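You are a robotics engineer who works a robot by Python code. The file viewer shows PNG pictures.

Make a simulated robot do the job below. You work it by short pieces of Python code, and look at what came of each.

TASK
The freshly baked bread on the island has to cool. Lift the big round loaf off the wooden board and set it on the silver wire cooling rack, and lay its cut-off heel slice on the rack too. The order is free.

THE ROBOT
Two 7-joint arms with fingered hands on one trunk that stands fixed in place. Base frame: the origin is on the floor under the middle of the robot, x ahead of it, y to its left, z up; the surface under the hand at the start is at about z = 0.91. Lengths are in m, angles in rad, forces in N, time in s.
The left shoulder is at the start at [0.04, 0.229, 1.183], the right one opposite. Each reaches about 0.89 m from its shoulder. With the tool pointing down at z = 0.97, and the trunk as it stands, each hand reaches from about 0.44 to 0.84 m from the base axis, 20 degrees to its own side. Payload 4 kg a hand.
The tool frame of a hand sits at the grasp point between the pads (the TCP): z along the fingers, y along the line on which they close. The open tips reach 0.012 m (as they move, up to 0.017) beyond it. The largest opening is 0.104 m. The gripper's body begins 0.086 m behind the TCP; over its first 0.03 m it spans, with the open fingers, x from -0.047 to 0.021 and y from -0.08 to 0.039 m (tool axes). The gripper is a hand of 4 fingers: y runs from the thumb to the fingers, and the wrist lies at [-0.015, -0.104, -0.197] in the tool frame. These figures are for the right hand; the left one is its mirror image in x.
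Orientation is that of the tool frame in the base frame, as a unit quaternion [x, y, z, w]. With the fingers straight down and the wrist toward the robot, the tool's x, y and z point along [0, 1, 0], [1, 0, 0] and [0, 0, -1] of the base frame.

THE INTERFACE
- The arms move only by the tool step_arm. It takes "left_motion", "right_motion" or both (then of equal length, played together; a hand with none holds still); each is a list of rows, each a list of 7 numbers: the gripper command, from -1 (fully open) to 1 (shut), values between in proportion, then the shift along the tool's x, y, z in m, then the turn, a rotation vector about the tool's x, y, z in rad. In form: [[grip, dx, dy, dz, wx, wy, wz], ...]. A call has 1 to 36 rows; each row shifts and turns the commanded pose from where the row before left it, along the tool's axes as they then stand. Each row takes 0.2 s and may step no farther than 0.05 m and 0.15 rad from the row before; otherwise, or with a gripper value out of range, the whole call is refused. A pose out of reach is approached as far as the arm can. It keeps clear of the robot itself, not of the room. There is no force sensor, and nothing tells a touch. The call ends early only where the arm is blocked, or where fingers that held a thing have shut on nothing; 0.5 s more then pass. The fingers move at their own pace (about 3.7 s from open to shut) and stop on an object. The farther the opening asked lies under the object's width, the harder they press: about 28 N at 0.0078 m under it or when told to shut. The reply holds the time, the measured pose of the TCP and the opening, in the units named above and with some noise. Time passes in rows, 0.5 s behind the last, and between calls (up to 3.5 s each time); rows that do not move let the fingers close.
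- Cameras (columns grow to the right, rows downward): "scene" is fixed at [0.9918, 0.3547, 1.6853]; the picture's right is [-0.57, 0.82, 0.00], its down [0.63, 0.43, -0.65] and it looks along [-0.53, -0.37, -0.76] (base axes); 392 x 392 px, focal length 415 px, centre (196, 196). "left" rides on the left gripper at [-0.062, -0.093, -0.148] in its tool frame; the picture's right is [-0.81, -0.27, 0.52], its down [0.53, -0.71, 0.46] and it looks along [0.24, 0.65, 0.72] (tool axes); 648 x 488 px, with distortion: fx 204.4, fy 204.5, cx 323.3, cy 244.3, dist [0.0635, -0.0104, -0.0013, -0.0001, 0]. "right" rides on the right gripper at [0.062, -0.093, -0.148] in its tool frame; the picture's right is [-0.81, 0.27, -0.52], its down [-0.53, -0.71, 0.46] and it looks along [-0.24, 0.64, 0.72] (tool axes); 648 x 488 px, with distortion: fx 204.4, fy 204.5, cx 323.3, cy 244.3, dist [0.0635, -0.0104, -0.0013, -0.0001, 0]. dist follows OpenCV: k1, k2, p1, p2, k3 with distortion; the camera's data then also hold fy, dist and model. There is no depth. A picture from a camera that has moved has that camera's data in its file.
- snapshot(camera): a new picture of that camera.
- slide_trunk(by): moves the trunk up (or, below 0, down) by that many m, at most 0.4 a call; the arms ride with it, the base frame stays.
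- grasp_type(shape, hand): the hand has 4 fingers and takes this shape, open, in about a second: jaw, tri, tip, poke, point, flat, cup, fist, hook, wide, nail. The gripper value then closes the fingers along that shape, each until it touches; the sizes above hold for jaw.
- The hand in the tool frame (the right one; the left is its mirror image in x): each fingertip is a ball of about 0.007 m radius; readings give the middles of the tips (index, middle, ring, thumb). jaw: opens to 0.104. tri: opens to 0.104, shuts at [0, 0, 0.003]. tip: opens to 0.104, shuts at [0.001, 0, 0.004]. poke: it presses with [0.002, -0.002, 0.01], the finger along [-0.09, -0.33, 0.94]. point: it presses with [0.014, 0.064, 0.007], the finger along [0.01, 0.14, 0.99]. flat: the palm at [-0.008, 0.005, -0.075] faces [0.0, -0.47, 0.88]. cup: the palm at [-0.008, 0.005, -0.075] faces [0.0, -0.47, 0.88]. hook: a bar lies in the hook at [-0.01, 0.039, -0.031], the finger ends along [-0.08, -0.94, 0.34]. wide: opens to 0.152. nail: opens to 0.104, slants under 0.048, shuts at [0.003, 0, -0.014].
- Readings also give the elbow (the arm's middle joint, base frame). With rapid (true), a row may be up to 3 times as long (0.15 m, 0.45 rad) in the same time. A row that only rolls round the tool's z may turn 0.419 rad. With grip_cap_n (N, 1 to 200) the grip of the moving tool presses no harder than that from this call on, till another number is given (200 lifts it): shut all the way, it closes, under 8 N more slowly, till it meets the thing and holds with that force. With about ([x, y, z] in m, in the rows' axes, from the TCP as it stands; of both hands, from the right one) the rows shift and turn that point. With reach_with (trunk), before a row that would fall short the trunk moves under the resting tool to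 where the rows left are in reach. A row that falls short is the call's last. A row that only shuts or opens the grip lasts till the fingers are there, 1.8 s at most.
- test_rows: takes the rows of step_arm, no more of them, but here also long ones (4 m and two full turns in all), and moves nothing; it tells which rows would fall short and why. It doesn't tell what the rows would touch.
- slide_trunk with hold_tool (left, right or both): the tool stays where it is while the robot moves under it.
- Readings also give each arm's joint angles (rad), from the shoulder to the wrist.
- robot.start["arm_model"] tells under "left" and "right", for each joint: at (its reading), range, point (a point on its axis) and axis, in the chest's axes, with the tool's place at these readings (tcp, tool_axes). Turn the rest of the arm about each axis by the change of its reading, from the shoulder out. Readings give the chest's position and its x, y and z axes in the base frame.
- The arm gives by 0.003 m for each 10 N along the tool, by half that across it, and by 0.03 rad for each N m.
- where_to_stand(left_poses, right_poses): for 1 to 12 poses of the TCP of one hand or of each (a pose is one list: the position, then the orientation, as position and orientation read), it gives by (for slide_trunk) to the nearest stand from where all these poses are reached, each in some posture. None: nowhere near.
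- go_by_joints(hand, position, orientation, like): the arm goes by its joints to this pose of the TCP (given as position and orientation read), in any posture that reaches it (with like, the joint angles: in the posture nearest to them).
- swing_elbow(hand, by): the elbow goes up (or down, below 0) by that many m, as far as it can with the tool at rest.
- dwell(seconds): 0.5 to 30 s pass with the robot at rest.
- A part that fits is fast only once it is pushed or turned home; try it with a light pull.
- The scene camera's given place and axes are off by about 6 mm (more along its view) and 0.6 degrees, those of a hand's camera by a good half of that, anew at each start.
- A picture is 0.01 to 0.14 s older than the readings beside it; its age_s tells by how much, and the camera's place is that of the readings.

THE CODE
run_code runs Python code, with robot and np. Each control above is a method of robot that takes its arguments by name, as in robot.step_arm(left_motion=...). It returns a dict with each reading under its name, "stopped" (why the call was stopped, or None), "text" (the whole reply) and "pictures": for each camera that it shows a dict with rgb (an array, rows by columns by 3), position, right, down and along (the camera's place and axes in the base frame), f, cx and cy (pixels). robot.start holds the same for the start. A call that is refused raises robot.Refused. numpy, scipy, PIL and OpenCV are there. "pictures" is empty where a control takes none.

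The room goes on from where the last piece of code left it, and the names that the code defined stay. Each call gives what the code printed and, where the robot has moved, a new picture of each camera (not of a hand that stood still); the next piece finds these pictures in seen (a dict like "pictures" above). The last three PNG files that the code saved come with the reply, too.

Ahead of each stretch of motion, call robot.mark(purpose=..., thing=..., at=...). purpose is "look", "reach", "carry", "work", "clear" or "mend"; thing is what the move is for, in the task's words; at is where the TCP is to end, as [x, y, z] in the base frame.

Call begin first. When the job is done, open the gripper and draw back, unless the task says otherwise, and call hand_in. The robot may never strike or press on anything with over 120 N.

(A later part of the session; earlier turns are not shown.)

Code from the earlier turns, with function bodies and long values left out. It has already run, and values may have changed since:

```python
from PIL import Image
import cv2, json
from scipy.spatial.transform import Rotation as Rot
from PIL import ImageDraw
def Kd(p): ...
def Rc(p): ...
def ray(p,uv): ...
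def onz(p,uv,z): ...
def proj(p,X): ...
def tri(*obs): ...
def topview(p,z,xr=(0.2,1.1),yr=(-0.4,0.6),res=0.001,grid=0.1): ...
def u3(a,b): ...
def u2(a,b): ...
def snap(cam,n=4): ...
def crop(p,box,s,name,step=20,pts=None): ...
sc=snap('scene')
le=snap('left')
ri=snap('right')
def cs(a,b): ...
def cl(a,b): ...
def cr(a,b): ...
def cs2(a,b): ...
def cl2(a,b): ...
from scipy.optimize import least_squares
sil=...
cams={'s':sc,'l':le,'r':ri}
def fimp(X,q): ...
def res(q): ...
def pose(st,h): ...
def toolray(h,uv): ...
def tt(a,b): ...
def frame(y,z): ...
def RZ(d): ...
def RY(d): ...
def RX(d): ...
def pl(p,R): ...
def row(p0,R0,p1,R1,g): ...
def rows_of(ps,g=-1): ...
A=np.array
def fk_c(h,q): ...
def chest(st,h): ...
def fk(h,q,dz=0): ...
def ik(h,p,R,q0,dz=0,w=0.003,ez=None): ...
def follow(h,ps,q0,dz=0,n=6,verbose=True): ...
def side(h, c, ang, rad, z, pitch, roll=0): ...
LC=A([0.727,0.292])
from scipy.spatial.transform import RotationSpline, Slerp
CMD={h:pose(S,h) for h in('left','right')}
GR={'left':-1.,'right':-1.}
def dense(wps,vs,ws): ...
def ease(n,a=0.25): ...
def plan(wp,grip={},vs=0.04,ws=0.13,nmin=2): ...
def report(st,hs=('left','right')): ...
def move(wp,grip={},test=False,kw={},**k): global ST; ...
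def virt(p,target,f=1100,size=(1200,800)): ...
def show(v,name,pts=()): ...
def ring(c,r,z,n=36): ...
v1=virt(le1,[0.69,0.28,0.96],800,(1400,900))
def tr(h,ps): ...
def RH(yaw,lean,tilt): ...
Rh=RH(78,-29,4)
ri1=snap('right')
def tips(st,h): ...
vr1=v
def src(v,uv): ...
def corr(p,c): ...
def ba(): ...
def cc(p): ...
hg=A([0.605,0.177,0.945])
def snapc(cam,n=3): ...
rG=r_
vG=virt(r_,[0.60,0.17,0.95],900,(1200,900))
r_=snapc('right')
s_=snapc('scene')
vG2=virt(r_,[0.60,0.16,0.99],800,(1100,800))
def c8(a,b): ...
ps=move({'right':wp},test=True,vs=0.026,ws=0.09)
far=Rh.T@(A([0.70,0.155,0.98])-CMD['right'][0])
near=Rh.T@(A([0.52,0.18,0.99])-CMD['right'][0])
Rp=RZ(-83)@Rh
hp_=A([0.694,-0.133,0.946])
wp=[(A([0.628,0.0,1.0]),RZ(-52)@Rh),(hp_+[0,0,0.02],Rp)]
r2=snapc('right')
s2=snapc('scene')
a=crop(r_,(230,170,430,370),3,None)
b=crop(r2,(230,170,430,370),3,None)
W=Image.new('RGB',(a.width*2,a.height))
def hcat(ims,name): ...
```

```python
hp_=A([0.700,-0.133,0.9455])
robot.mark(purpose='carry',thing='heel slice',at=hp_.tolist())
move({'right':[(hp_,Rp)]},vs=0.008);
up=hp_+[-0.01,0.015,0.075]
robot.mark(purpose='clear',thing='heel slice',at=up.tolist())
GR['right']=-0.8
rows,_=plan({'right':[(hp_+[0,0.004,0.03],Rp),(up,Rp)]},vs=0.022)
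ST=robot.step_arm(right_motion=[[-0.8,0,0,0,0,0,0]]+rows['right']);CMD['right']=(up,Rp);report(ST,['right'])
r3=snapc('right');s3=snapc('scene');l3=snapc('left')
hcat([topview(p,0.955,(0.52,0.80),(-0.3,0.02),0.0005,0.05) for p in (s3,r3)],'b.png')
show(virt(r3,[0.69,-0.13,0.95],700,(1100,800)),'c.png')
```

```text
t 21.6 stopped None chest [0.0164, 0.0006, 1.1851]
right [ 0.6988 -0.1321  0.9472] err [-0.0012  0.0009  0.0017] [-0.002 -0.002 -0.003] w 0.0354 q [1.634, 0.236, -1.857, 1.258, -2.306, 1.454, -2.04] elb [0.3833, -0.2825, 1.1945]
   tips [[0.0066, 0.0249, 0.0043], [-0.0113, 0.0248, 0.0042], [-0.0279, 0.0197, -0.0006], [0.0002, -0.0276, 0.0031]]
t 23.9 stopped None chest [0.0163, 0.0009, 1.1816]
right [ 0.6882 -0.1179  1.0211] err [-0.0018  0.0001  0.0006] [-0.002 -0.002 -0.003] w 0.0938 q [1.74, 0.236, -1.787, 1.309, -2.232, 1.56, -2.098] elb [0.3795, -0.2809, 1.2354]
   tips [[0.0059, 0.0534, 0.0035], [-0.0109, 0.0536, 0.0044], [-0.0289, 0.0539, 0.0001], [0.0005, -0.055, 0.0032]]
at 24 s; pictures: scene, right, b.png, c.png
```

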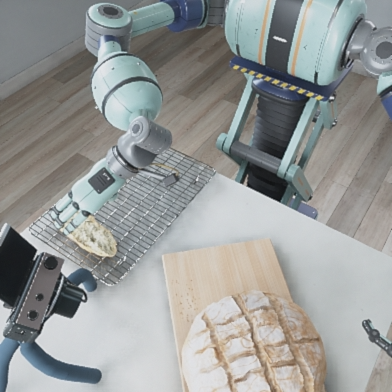

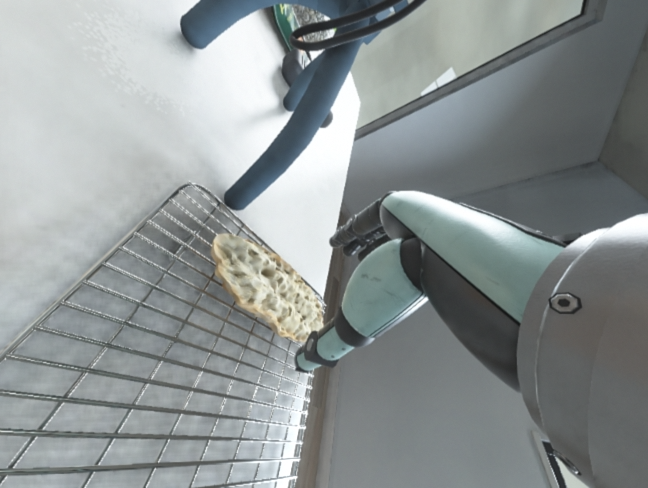

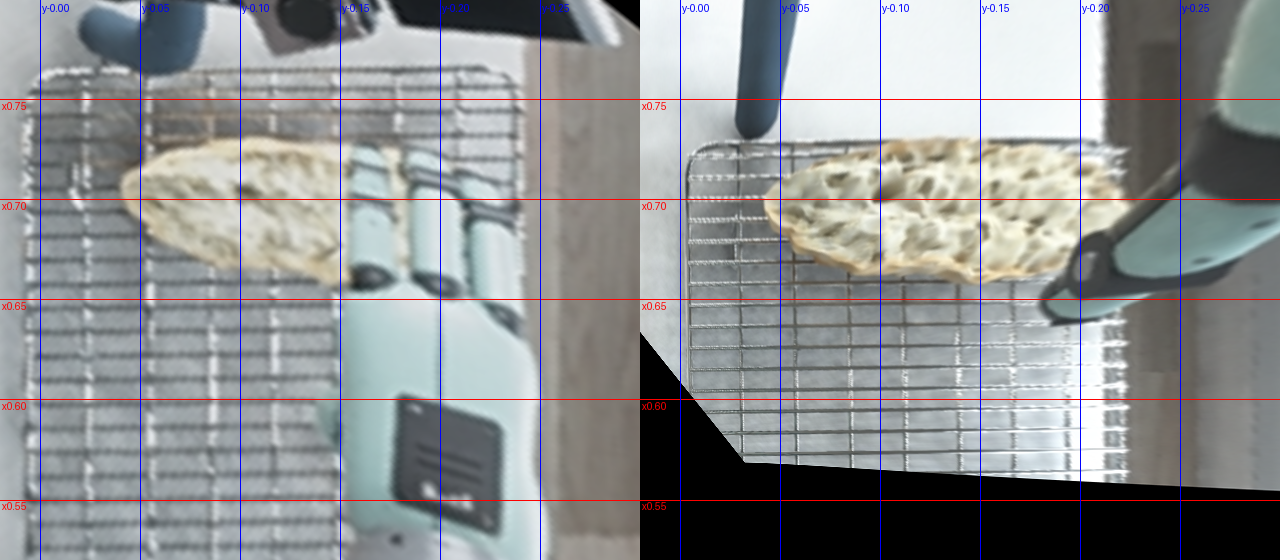

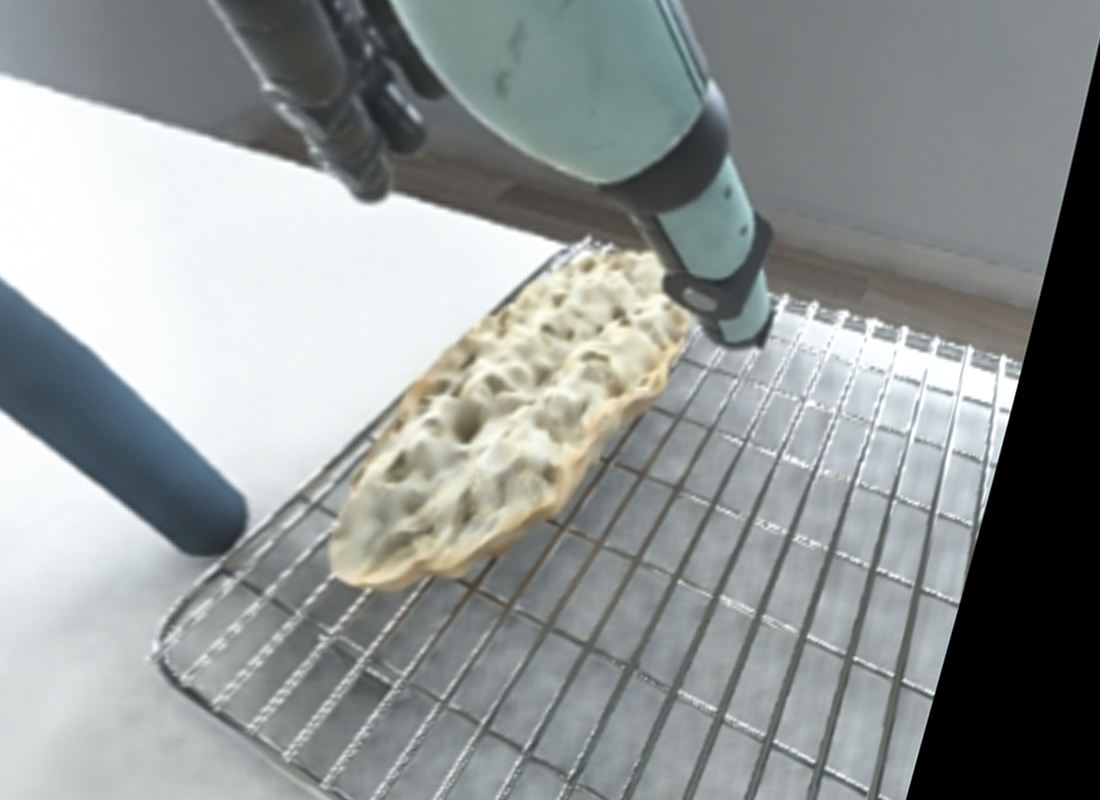

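```python
def vv(v,uv):
    p,q=src(v,uv);return cc(p),q
obs=[(cc(cams[k]),uv) for k in sil for uv in sil[k]]
obs+=[vv(v1,q) for q in [(272,490),(277,430),(300,380),(345,335),(400,292),(460,264),(545,243),(620,245),(720,260),(790,277),(850,330),(885,385),(899,450),(890,510),(860,570),(820,608),(750,640),(690,660),(540,672),(480,668),(400,635),(330,598),(288,560)]]
obs+=[vv(vr1,q) for q in [(340,198),(305,250),(287,310),(295,360),(325,405),(380,435),(440,452),(500,458)]]
obs+=[(vG,q) for q in [(120,8),(60,42),(15,115),(0,200),(12,290),(70,350),(170,378),(280,390),(735,100),(760,180),(755,225)]]
obs+=[(vG2,q) for q in [(135,150),(75,205),(38,275),(38,330),(65,390),(110,432),(180,453),(240,460)]]
rays=[ray(*o) for o in obs]
def rad(th,q):
    return q[0]+sum(q[2*k-1]*np.cos(k*th)+q[2*k]*np.sin(k*th) for k in range(1,6))
def f2(X,q):
    d=X[...,:2]-LC;th=np.arctan2(d[...,1],d[...,0]);r=np.hypot(d[...,0],d[...,1])/rad(th,q)
    ze,ht,n,nb=q[11:15];dz=X[...,2]-ze
    w=np.where(dz>0,dz/ht,-dz/(ze-0.922));N=np.where(dz>0,n,nb)
    return (r**N+w**N)**(1/N)-1
surf=A([[0.696,0.254,1.026],[0.745,0.218,1.016],[0.670,0.216,1.008],[0.6495,0.3739,0.9905]])
ts=np.arange(0.08,1.0,0.001)
def res(q): return np.r_[[f2(o+ts[:,None]*v,q).min()*0.09 for o,v in rays],q[3:11]*A([.1,.1,.2,.2,.4,.4,.6,.6]),(q[13]-2.1)*0.003,(q[14]-2.4)*0.003,f2(surf,q)*0.05]
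r=least_squares(res,[0.122]+[0]*10+[0.96,0.072,2.1,2.4],x_scale=[.01]*13+[1,1]);LQ2=r.x;print(r.x.round(4),np.abs(r.fun).max(),r.fun.std())
th=np.radians(np.arange(0,360,10));print(dict(zip(range(0,360,10),rad(th,LQ2).round(3).tolist())))
EQ=np.c_[LC[0]+rad(th,LQ2)*np.cos(th),LC[1]+rad(th,LQ2)*np.sin(th),np.full(36,LQ2[11])]
print('cut L end',tri((cc(le),cl(487,555)),vv(vr1,(468,435)),(vG2,(240,420)),(vG,(238,320))))
print('cut R end',tri((cc(le),cl(565,172)),(cc(ri),cr(200,460))))
print('cut top',tri((cc(sc),cs(505,420)),(cc(le),cl(480,268))))
hcat([crop(cc(sc),(170,270,345,392),4,None,20,[(EQ,(0,0,255))]),crop(s3,(170,270,345,392),4,None,20,[(EQ,(0,0,255))])],'a.png')
show(virt(l3,[0.69,0.28,0.96],800,(1100,800)),'b.png',[(EQ,(0,0,255))])
```

```text
[ 1.1910e-01 -2.8000e-03  1.6000e-03 -1.0000e-03 -2.2000e-03 -1.2000e-03
 -3.0000e-04 -1.2000e-03 -1.2000e-03 -6.0000e-04 -5.0000e-04  9.5640e-01
  7.3700e-02  2.3333e+00  2.6864e+00] 0.0039885282931647415 0.0012942001257300155
{0: 0.112, 10: 0.111, 20: 0.112, 30: 0.115, 40: 0.117, 50: 0.12, 60: 0.121, 70: 0.121, 80: 0.12, 90: 0.12, 100: 0.121, 110: 0.122, 120: 0.123, 130: 0.124, 140: 0.124, 150: 0.124, 160: 0.124, 170: 0.123, 180: 0.122, 190: 0.12, 200: 0.119, 210: 0.118, 220: 0.117, 230: 0.118, 240: 0.118, 250: 0.118, 260: 0.118, 270: 0.117, 280: 0.117, 290: 0.118, 300: 0.119, 310: 0.12, 320: 0.121, 330: 0.12, 340: 0.118, 350: 0.115}
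cut L end (array([0.6084, 0.2609, 0.9586]), [0.0013, 0.0033, 0.0004, 0.0021])
cut R end (array([0.7298, 0.1744, 0.9595]), [0.0043, 0.0043])
cut top (array([0.6701, 0.2149, 1.0081]), [0.0027, 0.0027])
at 24 s; pictures: a.png, b.png
```

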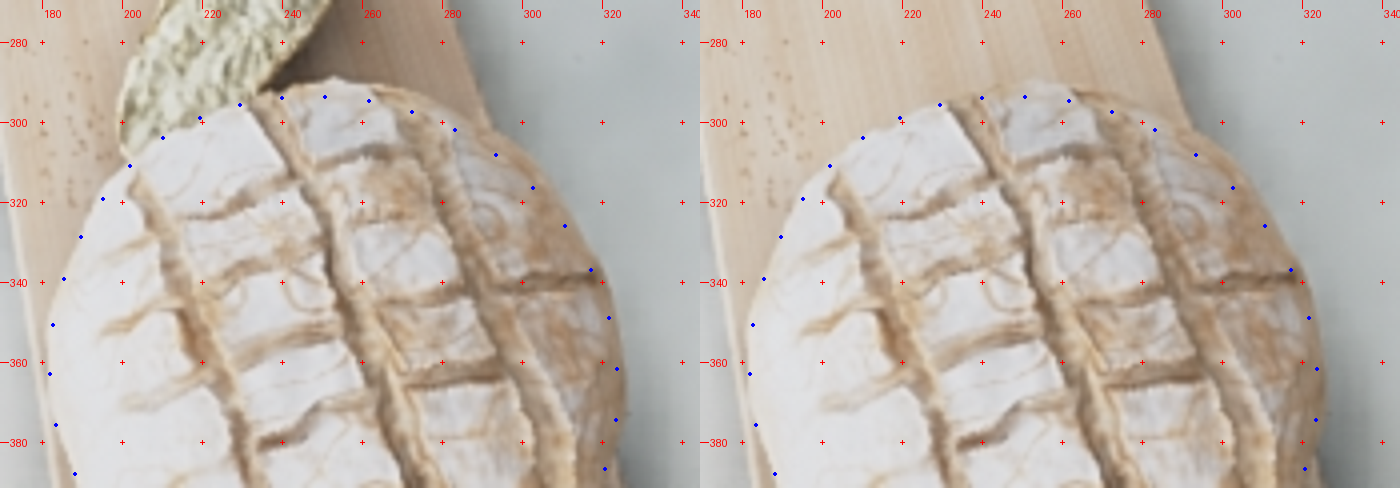

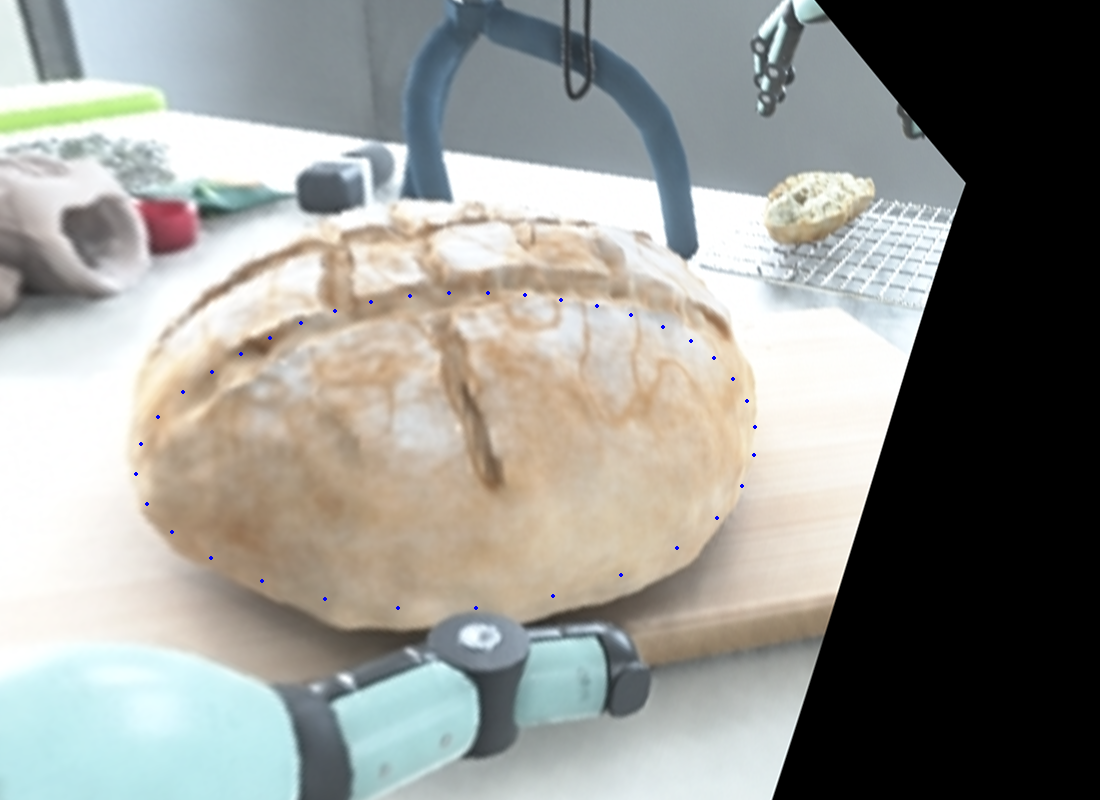

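```python
from scipy.spatial import ConvexHull
def loafpts(q):
    P=[];th=np.radians(np.arange(0,360,4));ze,ht,n,nb=q[11:15]
    for ph in np.radians(np.arange(-88,89,6)):
        N=n if ph>0 else nb;r=np.cos(ph)**(2/N);z=ze+np.sign(ph)*abs(np.sin(ph))**(2/N)*(ht if ph>0 else ze-0.922)
        P.append(np.c_[LC[0]+r*rad(th,q)*np.cos(th),LC[1]+r*rad(th,q)*np.sin(th),np.full(len(th),z)])
    P=np.vstack(P);n=A([0.58,0.815,0]);d=(P-[0.61,0.259,0])@n
    return P-np.minimum(d,0)[:,None]*n
LP=loafpts(LQ2);HE=ConvexHull(LP).equations
def sd(X): return (np.atleast_2d(X)@HE[:,:3].T+HE[:,3]).max(1)
WT={'left':A(ST['left_fingertips'])};WT['right']=WT['left']*[-1,1,1]
MCP={'right':A([[0.011,0.034,-0.082],[-0.010,0.041,-0.083],[-0.031,0.035,-0.085],[0,-0.03,-0.085]])};MCP['left']=MCP['right']*[-1,1,1]
def hold(h,ang,pitch,z,gap):
    p0,R=side(h,LC,ang,0.09,z,pitch)
    def f(x):
        d=sd(WT[h]@R.T+[x[0],x[1],z])-0.007;return [d[:3].min()-gap,d[3]-gap]
    x=least_squares(f,p0[:2]).x;p=A([x[0],x[1],z]);T=WT[h]@R.T+p
    print(h,p.round(4),'tips',T.round(3).tolist(),'gaps',(sd(T)-.007).round(4),'ang',(np.degrees(np.arctan2(T[:,1]-LC[1],T[:,0]-LC[0]))%360).round())
    print('  mid',[(sd((WT[h]*s+MCP[h]*(1-s))@R.T+p)-.007).round(3).tolist() for s in(.75,.5,0)],'wrist',(p+R@A([.015 if h=='left' else -.015,-.104,-.197])).round(3))
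    return p,R
HL=hold('left',106,22,0.956,0.002);HR=hold('right',257,26,0.957,0.002)
D=A([0.517-0.724,-0.137-0.295,0])
def sh(P,d): return P[0]+A(d,float),P[1]
Rpre=sh(HR,[-0.02,-0.055,0.025])
print(tr('right',[Rpre,HR,sh(HR,[0,0,0.05]),sh(HR,D+[0,0,0.05]),sh(HR,D),sh(HR,D+[0,-0.06,0.04])]))
print(tr('left',[HL,sh(HL,[0,0,0.05]),sh(HL,D+[0,0,0.05]),sh(HL,D),sh(HL,D+[0,0.06,0.04])]))
follow('right',[CMD['right'],Rpre,HR,sh(HR,D/2+[0,0,0.05]),sh(HR,D)],ST['right_joint angles']);
follow('left',[CMD['left'],HL,sh(HL,D/2+[0,0,0.05]),sh(HL,D)],ST['left_joint angles']);
```

```text
left [0.7012 0.3783 0.956 ] tips [[0.777, 0.411, 0.967], [0.777, 0.416, 0.951], [0.775, 0.427, 0.936], [0.618, 0.369, 0.961]] gaps [0.002  0.0062 0.0192 0.002 ] ang [ 67.  68.  70. 145.]
  mid [[0.009, 0.014, 0.025, 0.009], [0.019, 0.024, 0.033, 0.018], [0.044, 0.05, 0.056, 0.046]] wrist [0.549 0.531 1.016]
right [0.7272 0.2183 0.957 ] tips [[0.805, 0.191, 0.968], [0.804, 0.184, 0.953], [0.803, 0.172, 0.939], [0.644, 0.224, 0.963]] gaps [0.002  0.0065 0.0182 0.002 ] ang [308. 306. 302. 219.]
  mid [[0.006, 0.011, 0.021, 0.012], [0.014, 0.019, 0.027, 0.021], [0.035, 0.04, 0.046, 0.04]] wrist [0.585 0.063 1.03 ]
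every row is in reach
every row is in reach
right [0.707 0.163 0.982] q [ 1.13  0.12 -1.23  1.23 -2.73  0.57 -1.16] err 0.000/0.000 elb [ 0.37 -0.24  1.04] wr [0.56 0.01 1.06]
right [0.727 0.218 0.957] q [ 1.16 -0.09 -1.25  0.89 -2.74  0.43 -1.19] err 0.000/0.000 elb [ 0.37 -0.17  1.05] wr [0.58 0.06 1.03]
right [0.624 0.002 1.007] q [ 1.03  0.66 -1.17  1.86 -2.66  0.67 -1.12] err 0.000/0.000 elb [ 0.31 -0.42  1.04] wr [ 0.48 -0.15  1.08]
right [ 0.52  -0.214  0.957] q [ 0.77  1.34 -1.15  2.1  -2.63  0.16 -1.11] err 0.000/0.000 elb [ 0.14 -0.56  1.11] wr [ 0.38 -0.37  1.03]
left [0.701 0.378 0.956] q [ 0.69  0.74 -0.25  1.06  1.79 -0.89  0.2 ] err 0.000/0.000 elb [0.24 0.46 1.  ] wr [0.55 0.53 1.02]
left [0.598 0.162 1.006] q [ 0.4   0.71 -0.31  1.97  0.96 -0.75  1.25] err 0.000/0.000 elb [0.18 0.45 0.95] wr [0.45 0.31 1.07]
left [ 0.494 -0.054  0.956] q [ 0.18  0.19 -0.58  2.2   0.14 -0.95  1.48] err 0.000/0.000 elb [0.14 0.28 0.85] wr [0.34 0.1  1.02]
at 24 s; pictures: scene
```

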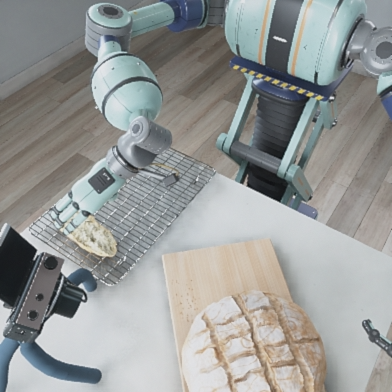

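```python
def seg(*P): return np.vstack([np.linspace(a,b,10) for a,b in zip(P[:-1],P[1:])])
TRI=np.vstack([seg([0.775,-0.05,0.91],[0.795,-0.032,1.015],[0.83,-0.01,1.055],[0.89,0.01,1.08],[0.9,0.07,1.0],[0.898,0.079,0.91]),seg([0.832,0.022,1.035],[0.84,0.03,1.19],[0.872,-0.012,1.27]),seg([0.86,0.03,1.15],[0.86,0.08,1.13])])
JT=A([[0.006,0.066,0.004],[-0.028,0.067,0],[0,-0.066,0.002],[-0.012,0.076,-0.046],[-0.04,0.04,-0.085],[0.02,0.04,-0.083],[0.062,-0.093,-0.148]])
mid=(A([0.655,0.01,1.03]),Slerp([0,1],Rot.from_matrix([CMD['right'][1],Rpre[1]]))(0.55).as_matrix())
ps=move({'right':[mid,Rpre]},grip={'right':-1},test=True,vs=0.03,ws=0.1)
dT=[np.linalg.norm((JT@R.T+p)[:,None]-TRI,axis=2).min() for p,R in ps['right']];dL=[sd(JT@R.T+p).min() for p,R in ps['right']]
print(np.round(dT,3),np.round(dL,3),sd(WT['right']@Rpre[1].T+Rpre[0]))
if min(dT)>0.055 and min(dL)>0.02:
    robot.mark(purpose='reach',thing='big round loaf',at=HR[0].round(3).tolist())
    move({'right':[mid,Rpre]},grip={'right':-1},vs=0.03,ws=0.1)
    ST=robot.grasp_type(shape='wide',hand='right');report(ST)
    r4=snapc('right');v4=virt(r4,[0.71,0.23,0.96],650,(1400,900));show(v4,'a.png',[(EQ,(0,0,255)),(WT['right']@HR[1].T+HR[0],(255,0,0)),(seg([0.61,0.259,0.96],[0.728,0.175,0.96]),(0,160,0))])
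```

```text
22 every row is in reach
right fingertips at the last pose, as now bent (base frame): [[0.76, 0.157, 0.987], [0.759, 0.15, 0.971], [0.756, 0.139, 0.958], [0.653, 0.178, 0.981]]
[0.095 0.095 0.093 0.091 0.088 0.084 0.08  0.077 0.075 0.074 0.075 0.079
 0.079 0.081 0.085 0.087 0.089 0.091 0.093 0.098 0.104 0.107 0.109] [0.233 0.234 0.237 0.241 0.247 0.253 0.26  0.251 0.237 0.223 0.209 0.194
 0.178 0.161 0.143 0.123 0.102 0.08  0.062 0.048 0.039 0.033 0.031] [0.05428216 0.05661031 0.0660346  0.06540738]

t 28.6 stopped None chest [0.0161, 0.0011, 1.1817]
right [0.7073 0.1634 0.9835] err [0.0001 0.0001 0.0015] [0.002 0.    0.002] w 0.103 q [1.162, 0.138, -1.278, 1.234, -2.738, 0.553, -1.105] elb [0.3633, -0.2462, 1.0552]
   tips [[0.0063, 0.0574, 0.0031], [-0.0108, 0.0586, 0.0045], [-0.0289, 0.0599, 0.0], [-0.0004, -0.0594, 0.0015]]
t 29.5 stopped None chest [0.0161, 0.0009, 1.1817]
left [0.6698 0.4432 1.0006] err [-0.0025  0.0008  0.0006] [ 0.003  0.004 -0.001] w 0.1519 q [0.623, 0.888, -0.176, 1.147, 1.824, -0.911, 0.295] elb [0.1924, 0.4916, 1.0194]
   tips [[-0.0062, 0.0821, -0.0135], [0.0105, 0.0828, -0.0126], [0.0281, 0.0842, -0.0171], [0.0001, -0.0825, -0.0148]]
right [0.7073 0.163  0.9838] err [ 0.0001 -0.0003  0.0018] [0.002 0.    0.002] w 0.1507 q [1.162, 0.138, -1.276, 1.234, -2.74, 0.555, -1.103] elb [0.3579, -0.2453, 1.0544]
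   tips [[0.0064, 0.0815, -0.0139], [-0.0114, 0.0825, -0.0125], [-0.0267, 0.0803, -0.014], [0.0, -0.0832, -0.0144]]
at 30 s; pictures: scene, right, a.png
```

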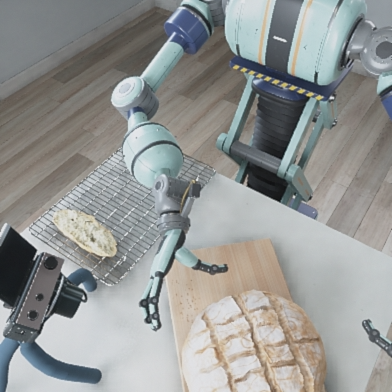

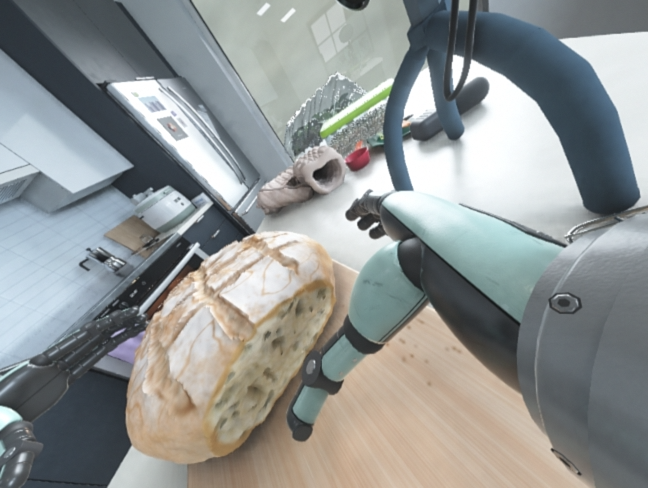

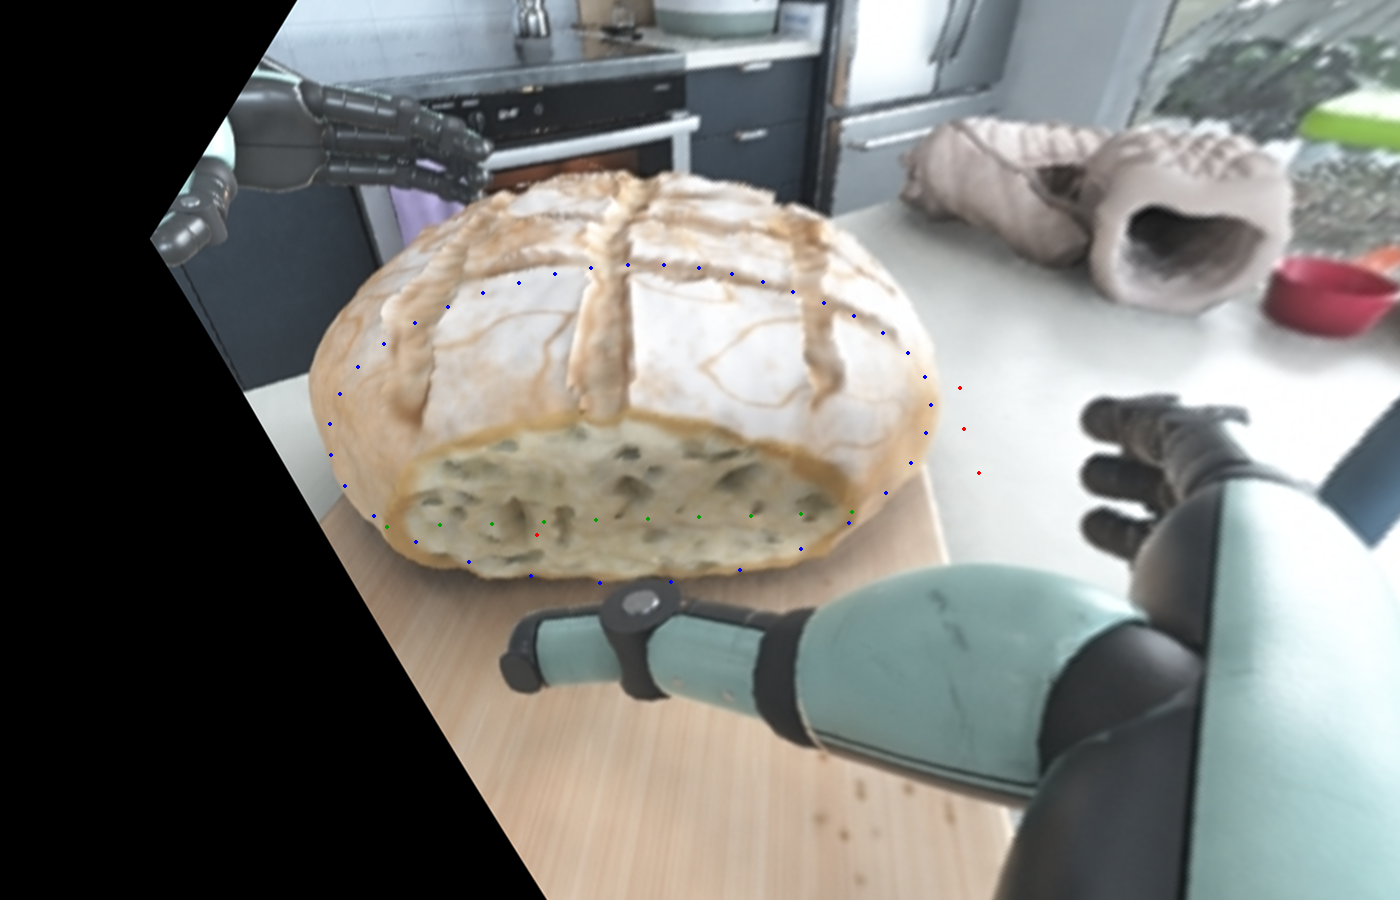

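```python
print('top',tri((cc(sc),cs(505,420)),(cc(le),cl(480,268)),(v4,(602,412))))
print('L',tri((cc(le),cl(487,555)),vv(vr1,(468,435)),(vG2,(240,420)),(v4,(390,525))))
print('R',tri((cc(le),cl(560,165)),(cc(ri),cr(200,460)),(v4,(856,497))))
print('h1',tri(vv(vr1,(546,400)),(v4,(517,520))),'h2',tri(vv(vr1,(573,376)),(v4,(563,517))))
# face-plane rectification for several plane offsets
u=A([0.815,-0.58,0]);n=A([0.58,0.815,0])
def face(p,off):
    a,z=np.meshgrid(np.arange(-0.015,0.16,0.0004),np.arange(1.02,0.925,-0.0004))
    X=A([0.61,0.259,0])+n*off+a.ravel()[:,None]*u+z.ravel()[:,None]*A([0,0,1.])
    uv=proj(p,X).astype(np.float32);im=Image.fromarray(cv2.remap(p['rgb'],uv[:,0].reshape(a.shape),uv[:,1].reshape(a.shape),cv2.INTER_CUBIC));d=ImageDraw.Draw(im)
    for zz in(0.94,0.96,0.98,1.0): r=(1.02-zz)/0.0004;d.line([(0,r),(im.width,r)],fill=(255,0,0));d.text((0,r),str(zz),fill=(255,0,0))
    return A(im)
Image.fromarray(np.vstack([np.hstack([face(p,o) for p in(cc(le),cc(ri1),r4)]) for o in(-0.004,0,0.004)])).save('a.png')
```

```text
top (array([0.668 , 0.2147, 1.0056]), [0.0023, 0.0045, 0.0037])
L (array([0.611 , 0.2625, 0.9561]), [0.0004, 0.0026, 0.0017, 0.001])
R (array([0.7299, 0.1746, 0.9628]), [0.005, 0.0069, 0.0023])
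h1 (array([0.6459, 0.2474, 0.9525]), [0.0016, 0.0016]) h2 (array([0.6575, 0.2388, 0.9573]), [0.0046, 0.0046])
at 30 s; pictures: a.png
```

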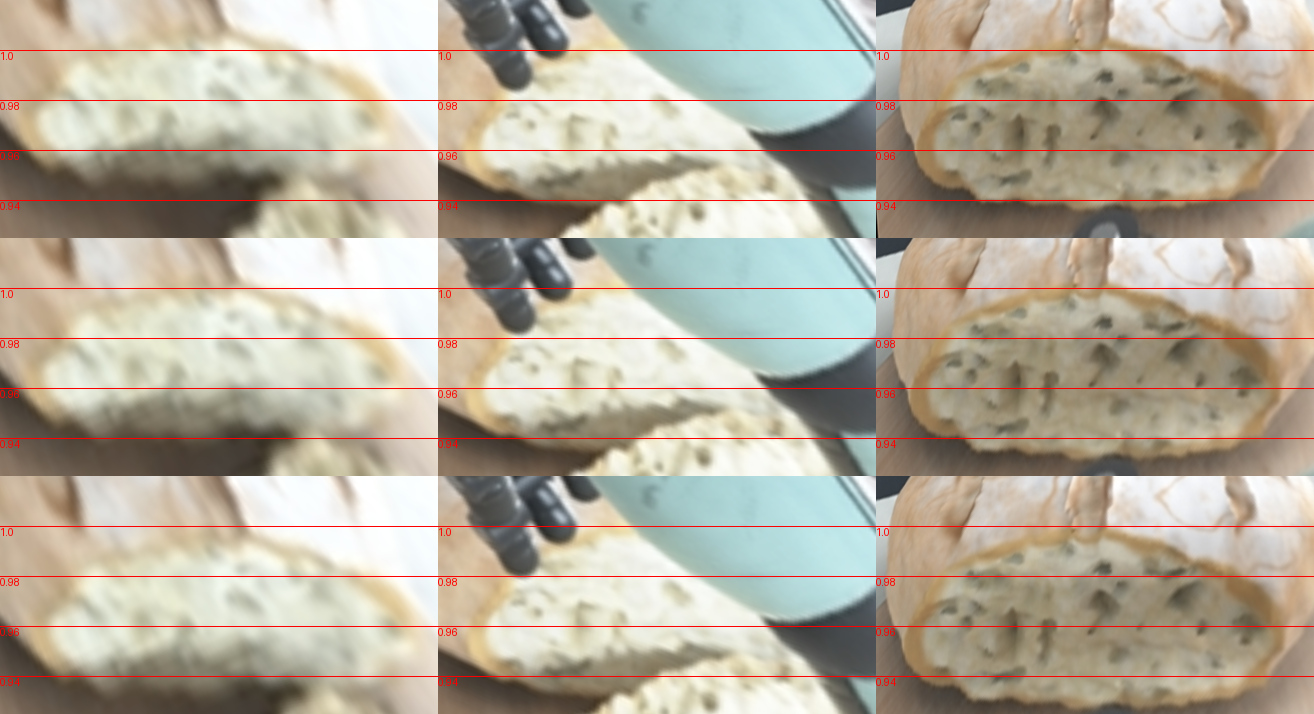

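```python
HL=hold('left',106,22,0.958,-0.001);HR=sh(hold('right',257,26,0.957,-0.001),[0.003,0.0025,0])
wp={'left':[sh(HL,[-0.007,0.022,0.006]),HL],'right':[sh(HR,[-0.007,-0.022,0.005]),HR]}
move(wp,test=True,vs=0.012)
robot.mark(purpose='reach',thing='big round loaf',at=HR[0].round(3).tolist())
move(wp,vs=0.012)
STa=ST
g=[[-0.4,0,0,0,0,0,0]]*2
ST=robot.step_arm(left_motion=g,right_motion=g,grip_cap_n=15);GR['left']=GR['right']=-0.4;report(ST)
def look(c):
    global rr,ll,ss,vr,vl
    rr=snapc('right');ll=snapc('left');ss=snapc('scene')
    vr=virt(rr,A(c)+[0,-0.05,0],600,(1200,750));vl=virt(ll,A(c)+[-0.01,0.05,0],600,(1200,750))
    show(vr,'a.png');show(vl,'b.png')
    for h in('left','right'): print(h,tips(ST,h).round(3).tolist())
look([0.725,0.293,0.96])
for h in('left','right'): print((sd(tips(ST,h))-.007).round(4))
crop(ss,(140,240,392,392),5,'c.png');
```

```text
left [0.7024 0.3742 0.958 ] tips [[0.779, 0.407, 0.969], [0.778, 0.412, 0.953], [0.776, 0.423, 0.938], [0.619, 0.365, 0.963]] gaps [-0.001   0.003   0.0152 -0.001 ] ang [ 66.  67.  69. 146.]
  mid [[0.006, 0.01, 0.021, 0.005], [0.016, 0.021, 0.029, 0.015], [0.041, 0.046, 0.052, 0.042]] wrist [0.551 0.527 1.018]
right [0.7272 0.222  0.957 ] tips [[0.805, 0.194, 0.968], [0.804, 0.188, 0.953], [0.803, 0.176, 0.939], [0.644, 0.228, 0.963]] gaps [-0.001   0.0033  0.015  -0.001 ] ang [309. 307. 303. 218.]
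  mid [[0.003, 0.008, 0.018, 0.009], [0.01, 0.015, 0.023, 0.018], [0.032, 0.037, 0.042, 0.037]] wrist [0.585 0.066 1.03 ]
10 every row is in reach
left fingertips at the last pose, as now bent (base frame): [[0.776, 0.407, 0.969], [0.775, 0.413, 0.953], [0.773, 0.423, 0.938], [0.616, 0.365, 0.964]]
right fingertips at the last pose, as now bent (base frame): [[0.807, 0.196, 0.97], [0.807, 0.19, 0.954], [0.802, 0.183, 0.94], [0.646, 0.231, 0.964]]

t 32.8 stopped None chest [0.0159, 0.0009, 1.1821]
left [0.6983 0.3757 0.9591] err [-0.0041  0.0015  0.0011] [-0.     0.003 -0.003] w 0.1517 q [0.679, 0.74, -0.244, 1.077, 1.773, -0.888, 0.227] elb [0.2242, 0.4548, 1.0014]
   tips [[-0.006, 0.0836, -0.0137], [0.0105, 0.0828, -0.0126], [0.0281, 0.0842, -0.0171], [0.0001, -0.0825, -0.0148]]
right [0.7291 0.2249 0.9582] err [-0.0011  0.0004  0.0012] [0.001 0.002 0.002] w 0.1515 q [1.23, -0.094, -1.398, 0.85, -2.726, 0.386, -1.038] elb [0.3606, -0.1676, 1.0763]
   tips [[0.0064, 0.0815, -0.0139], [-0.0114, 0.0825, -0.0125], [-0.0266, 0.0848, -0.0167], [0.0002, -0.0841, -0.0156]]
t 34.7 stopped None chest [0.0163, 0.0006, 1.1817]
left [0.699  0.3762 0.9611] err [-0.0034  0.002   0.0031] [-0.    -0.001  0.006] w 0.1111 q [0.674, 0.742, -0.241, 1.084, 1.772, -0.878, 0.23] elb [0.2243, 0.4566, 1.0002]
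   tips [[-0.0047, 0.0594, 0.0023], [0.0111, 0.0599, 0.0029], [0.0272, 0.0553, -0.0005], [-0.0003, -0.0582, -0.0001]]
right [0.73   0.2212 0.9599] err [-0.0002 -0.0033  0.0029] [ 0.001 -0.003 -0.001] w 0.1082 q [1.229, -0.093, -1.393, 0.852, -2.735, 0.389, -1.035] elb [0.361, -0.1667, 1.0742]
   tips [[0.0042, 0.059, 0.0016], [-0.0105, 0.0579, 0.0042], [-0.0262, 0.0568, 0.0003], [0.0012, -0.0604, 0.0]]
left [[0.757, 0.389, 0.965], [0.756, 0.394, 0.95], [0.749, 0.402, 0.936], [0.643, 0.36, 0.961]]
right [[0.788, 0.211, 0.963], [0.786, 0.207, 0.949], [0.783, 0.197, 0.936], [0.671, 0.235, 0.961]]
[-0.0251 -0.0191 -0.0049 -0.0233]
[-0.0247 -0.0198 -0.0057 -0.0233]
at 36 s; pictures: scene, right, left, a.png, b.png, c.png
```

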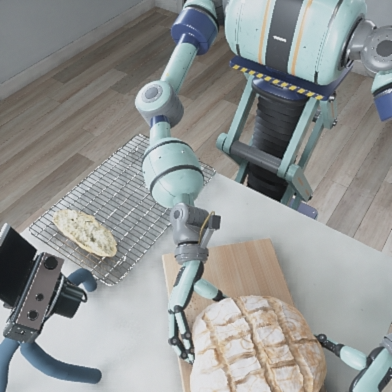

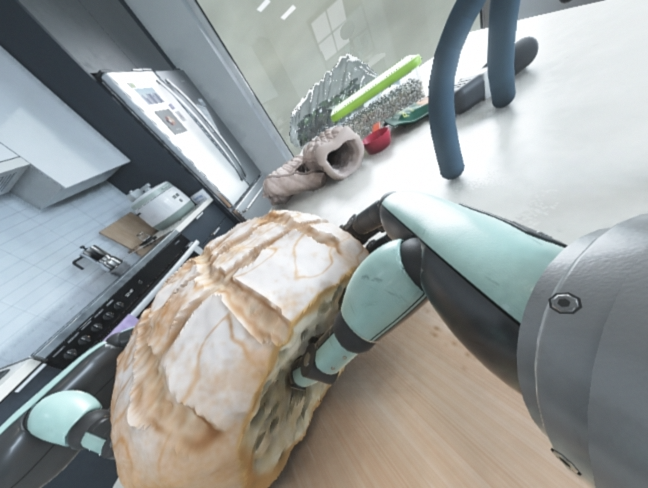

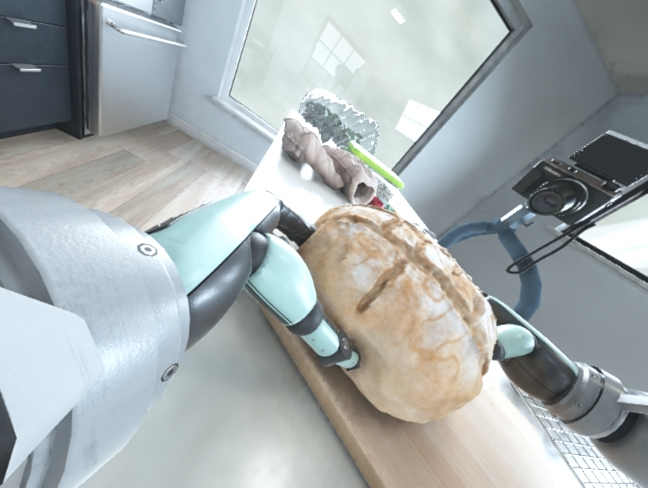

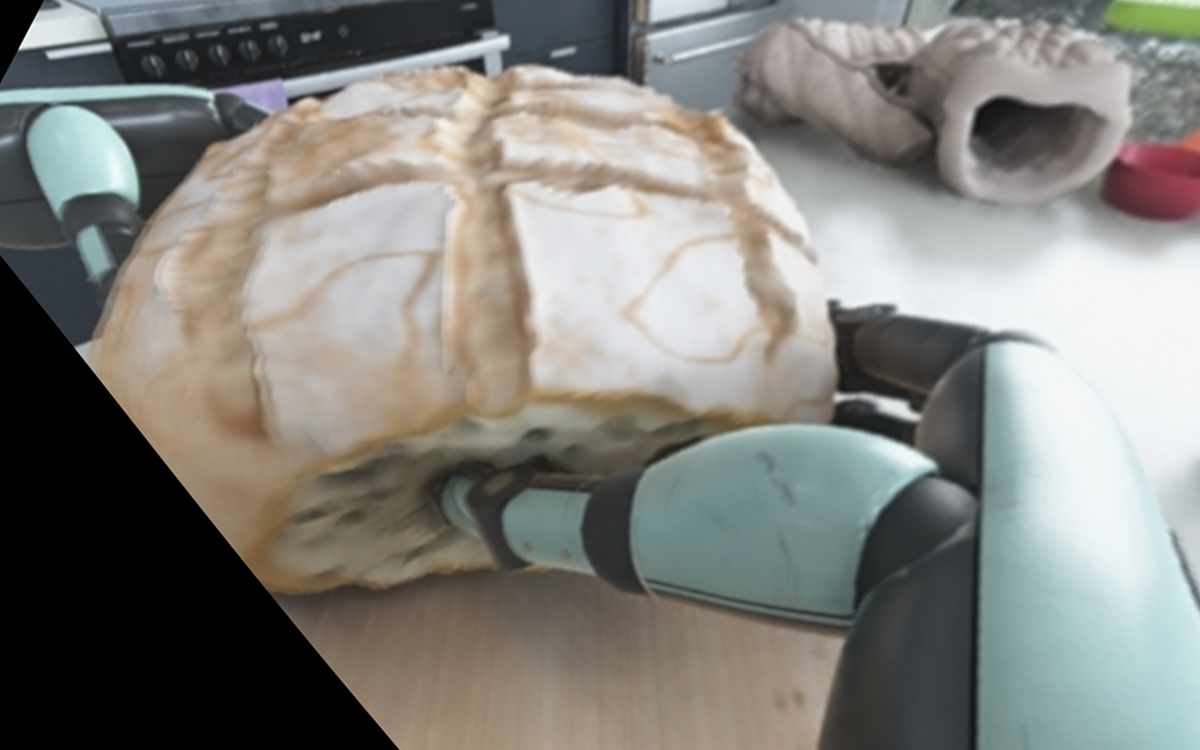

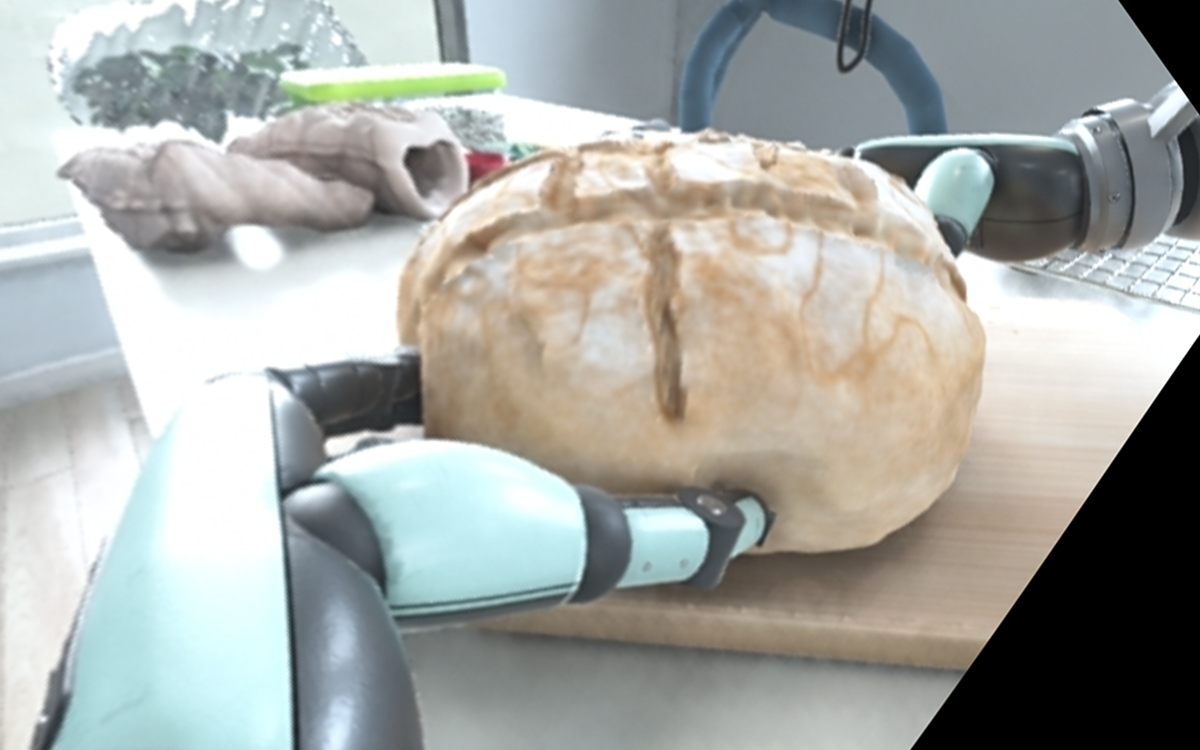

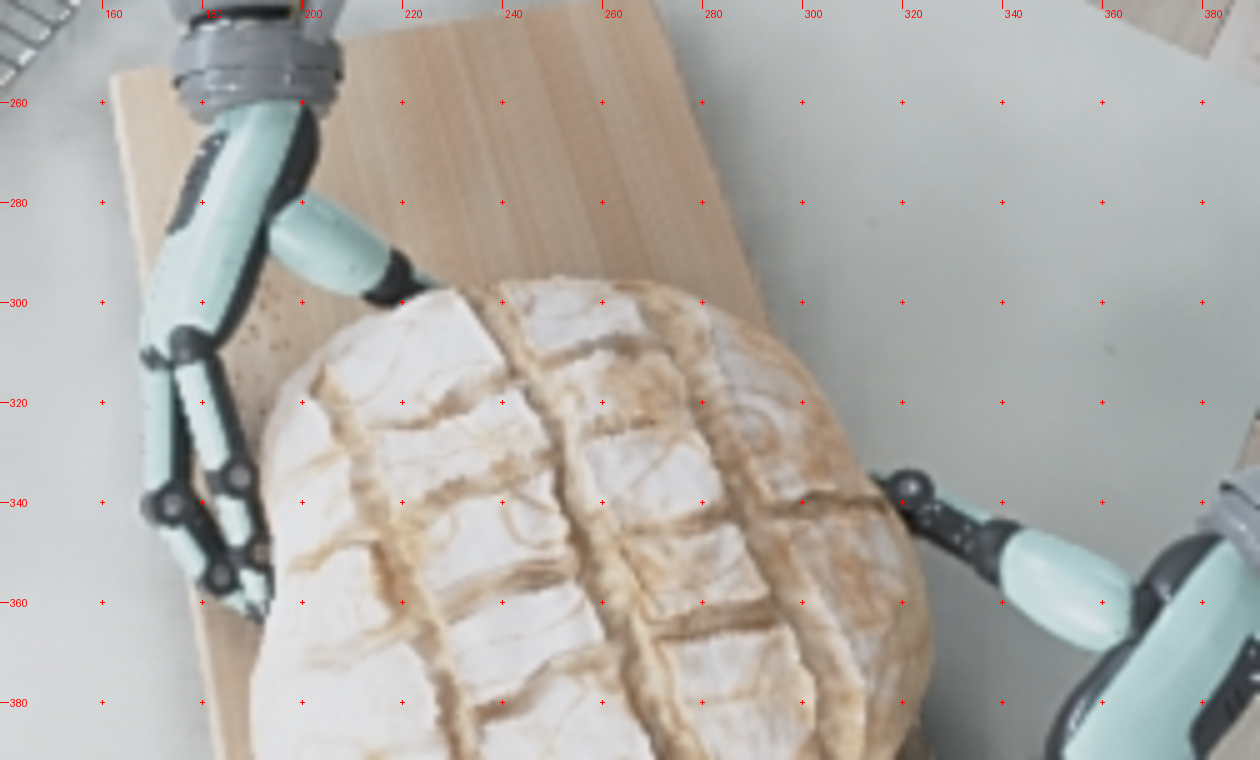

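```python
def both(*ds): return {'left':[sh(HL,d) for d in ds],'right':[sh(HR,d) for d in ds]}
move(both([-0.005,-0.005,0.035],D*0.5+[-0.015,0,0.06],D+[0,0,0.04],D),test=True,vs=0.03)
rr0,ll0,ss0=rr,ll,ss;STb=ST
robot.mark(purpose='carry',thing='big round loaf',at=(HR[0]+D).round(3).tolist())
move(both([-0.004,-0.004,0.035]),vs=0.008)
look([0.721,0.289,0.995])
hcat([crop(p,(100,180,420,488),2,None) for p in(rr0,rr)]+[crop(p,(260,180,520,488),2,None) for p in(ll0,ll)],'c.png')
```

```text
25 every row is in reach
left fingertips at the last pose, as now bent (base frame): [[0.549, -0.046, 0.961], [0.547, -0.04, 0.947], [0.539, -0.034, 0.933], [0.432, -0.075, 0.958]]
right fingertips at the last pose, as now bent (base frame): [[0.579, -0.215, 0.961], [0.576, -0.221, 0.945], [0.569, -0.231, 0.932], [0.458, -0.193, 0.958]]

t 37.4 stopped None chest [0.0171, 0.0001, 1.183]
left [0.6964 0.3729 0.9897] err [-0.002   0.0027 -0.0033] [0.004 0.007 0.004] w 0.1044 q [0.691, 0.801, -0.284, 1.173, 1.759, -0.864, 0.347] elb [0.2208, 0.4691, 1.0124]
   tips [[-0.0043, 0.0586, 0.0034], [0.0109, 0.0589, 0.0045], [0.0286, 0.05, -0.001], [0.0016, -0.0672, -0.0007]]
right [0.7281 0.2185 0.9887] err [ 0.0019 -0.002  -0.0033] [-0.006  0.005 -0.001] w 0.1036 q [1.278, -0.045, -1.398, 0.96, -2.683, 0.469, -1.033] elb [0.371, -0.1812, 1.0875]
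   tips [[0.0054, 0.0593, 0.0032], [-0.0112, 0.0576, 0.0031], [-0.0285, 0.0512, 0.0], [-0.0019, -0.0656, -0.0011]]
left [[0.754, 0.385, 0.992], [0.753, 0.389, 0.978], [0.741, 0.398, 0.963], [0.632, 0.355, 0.989]]
right [[0.787, 0.21, 0.992], [0.784, 0.203, 0.977], [0.775, 0.195, 0.963], [0.664, 0.232, 0.988]]
at 37 s; pictures: scene, right, left, a.png, b.png
```

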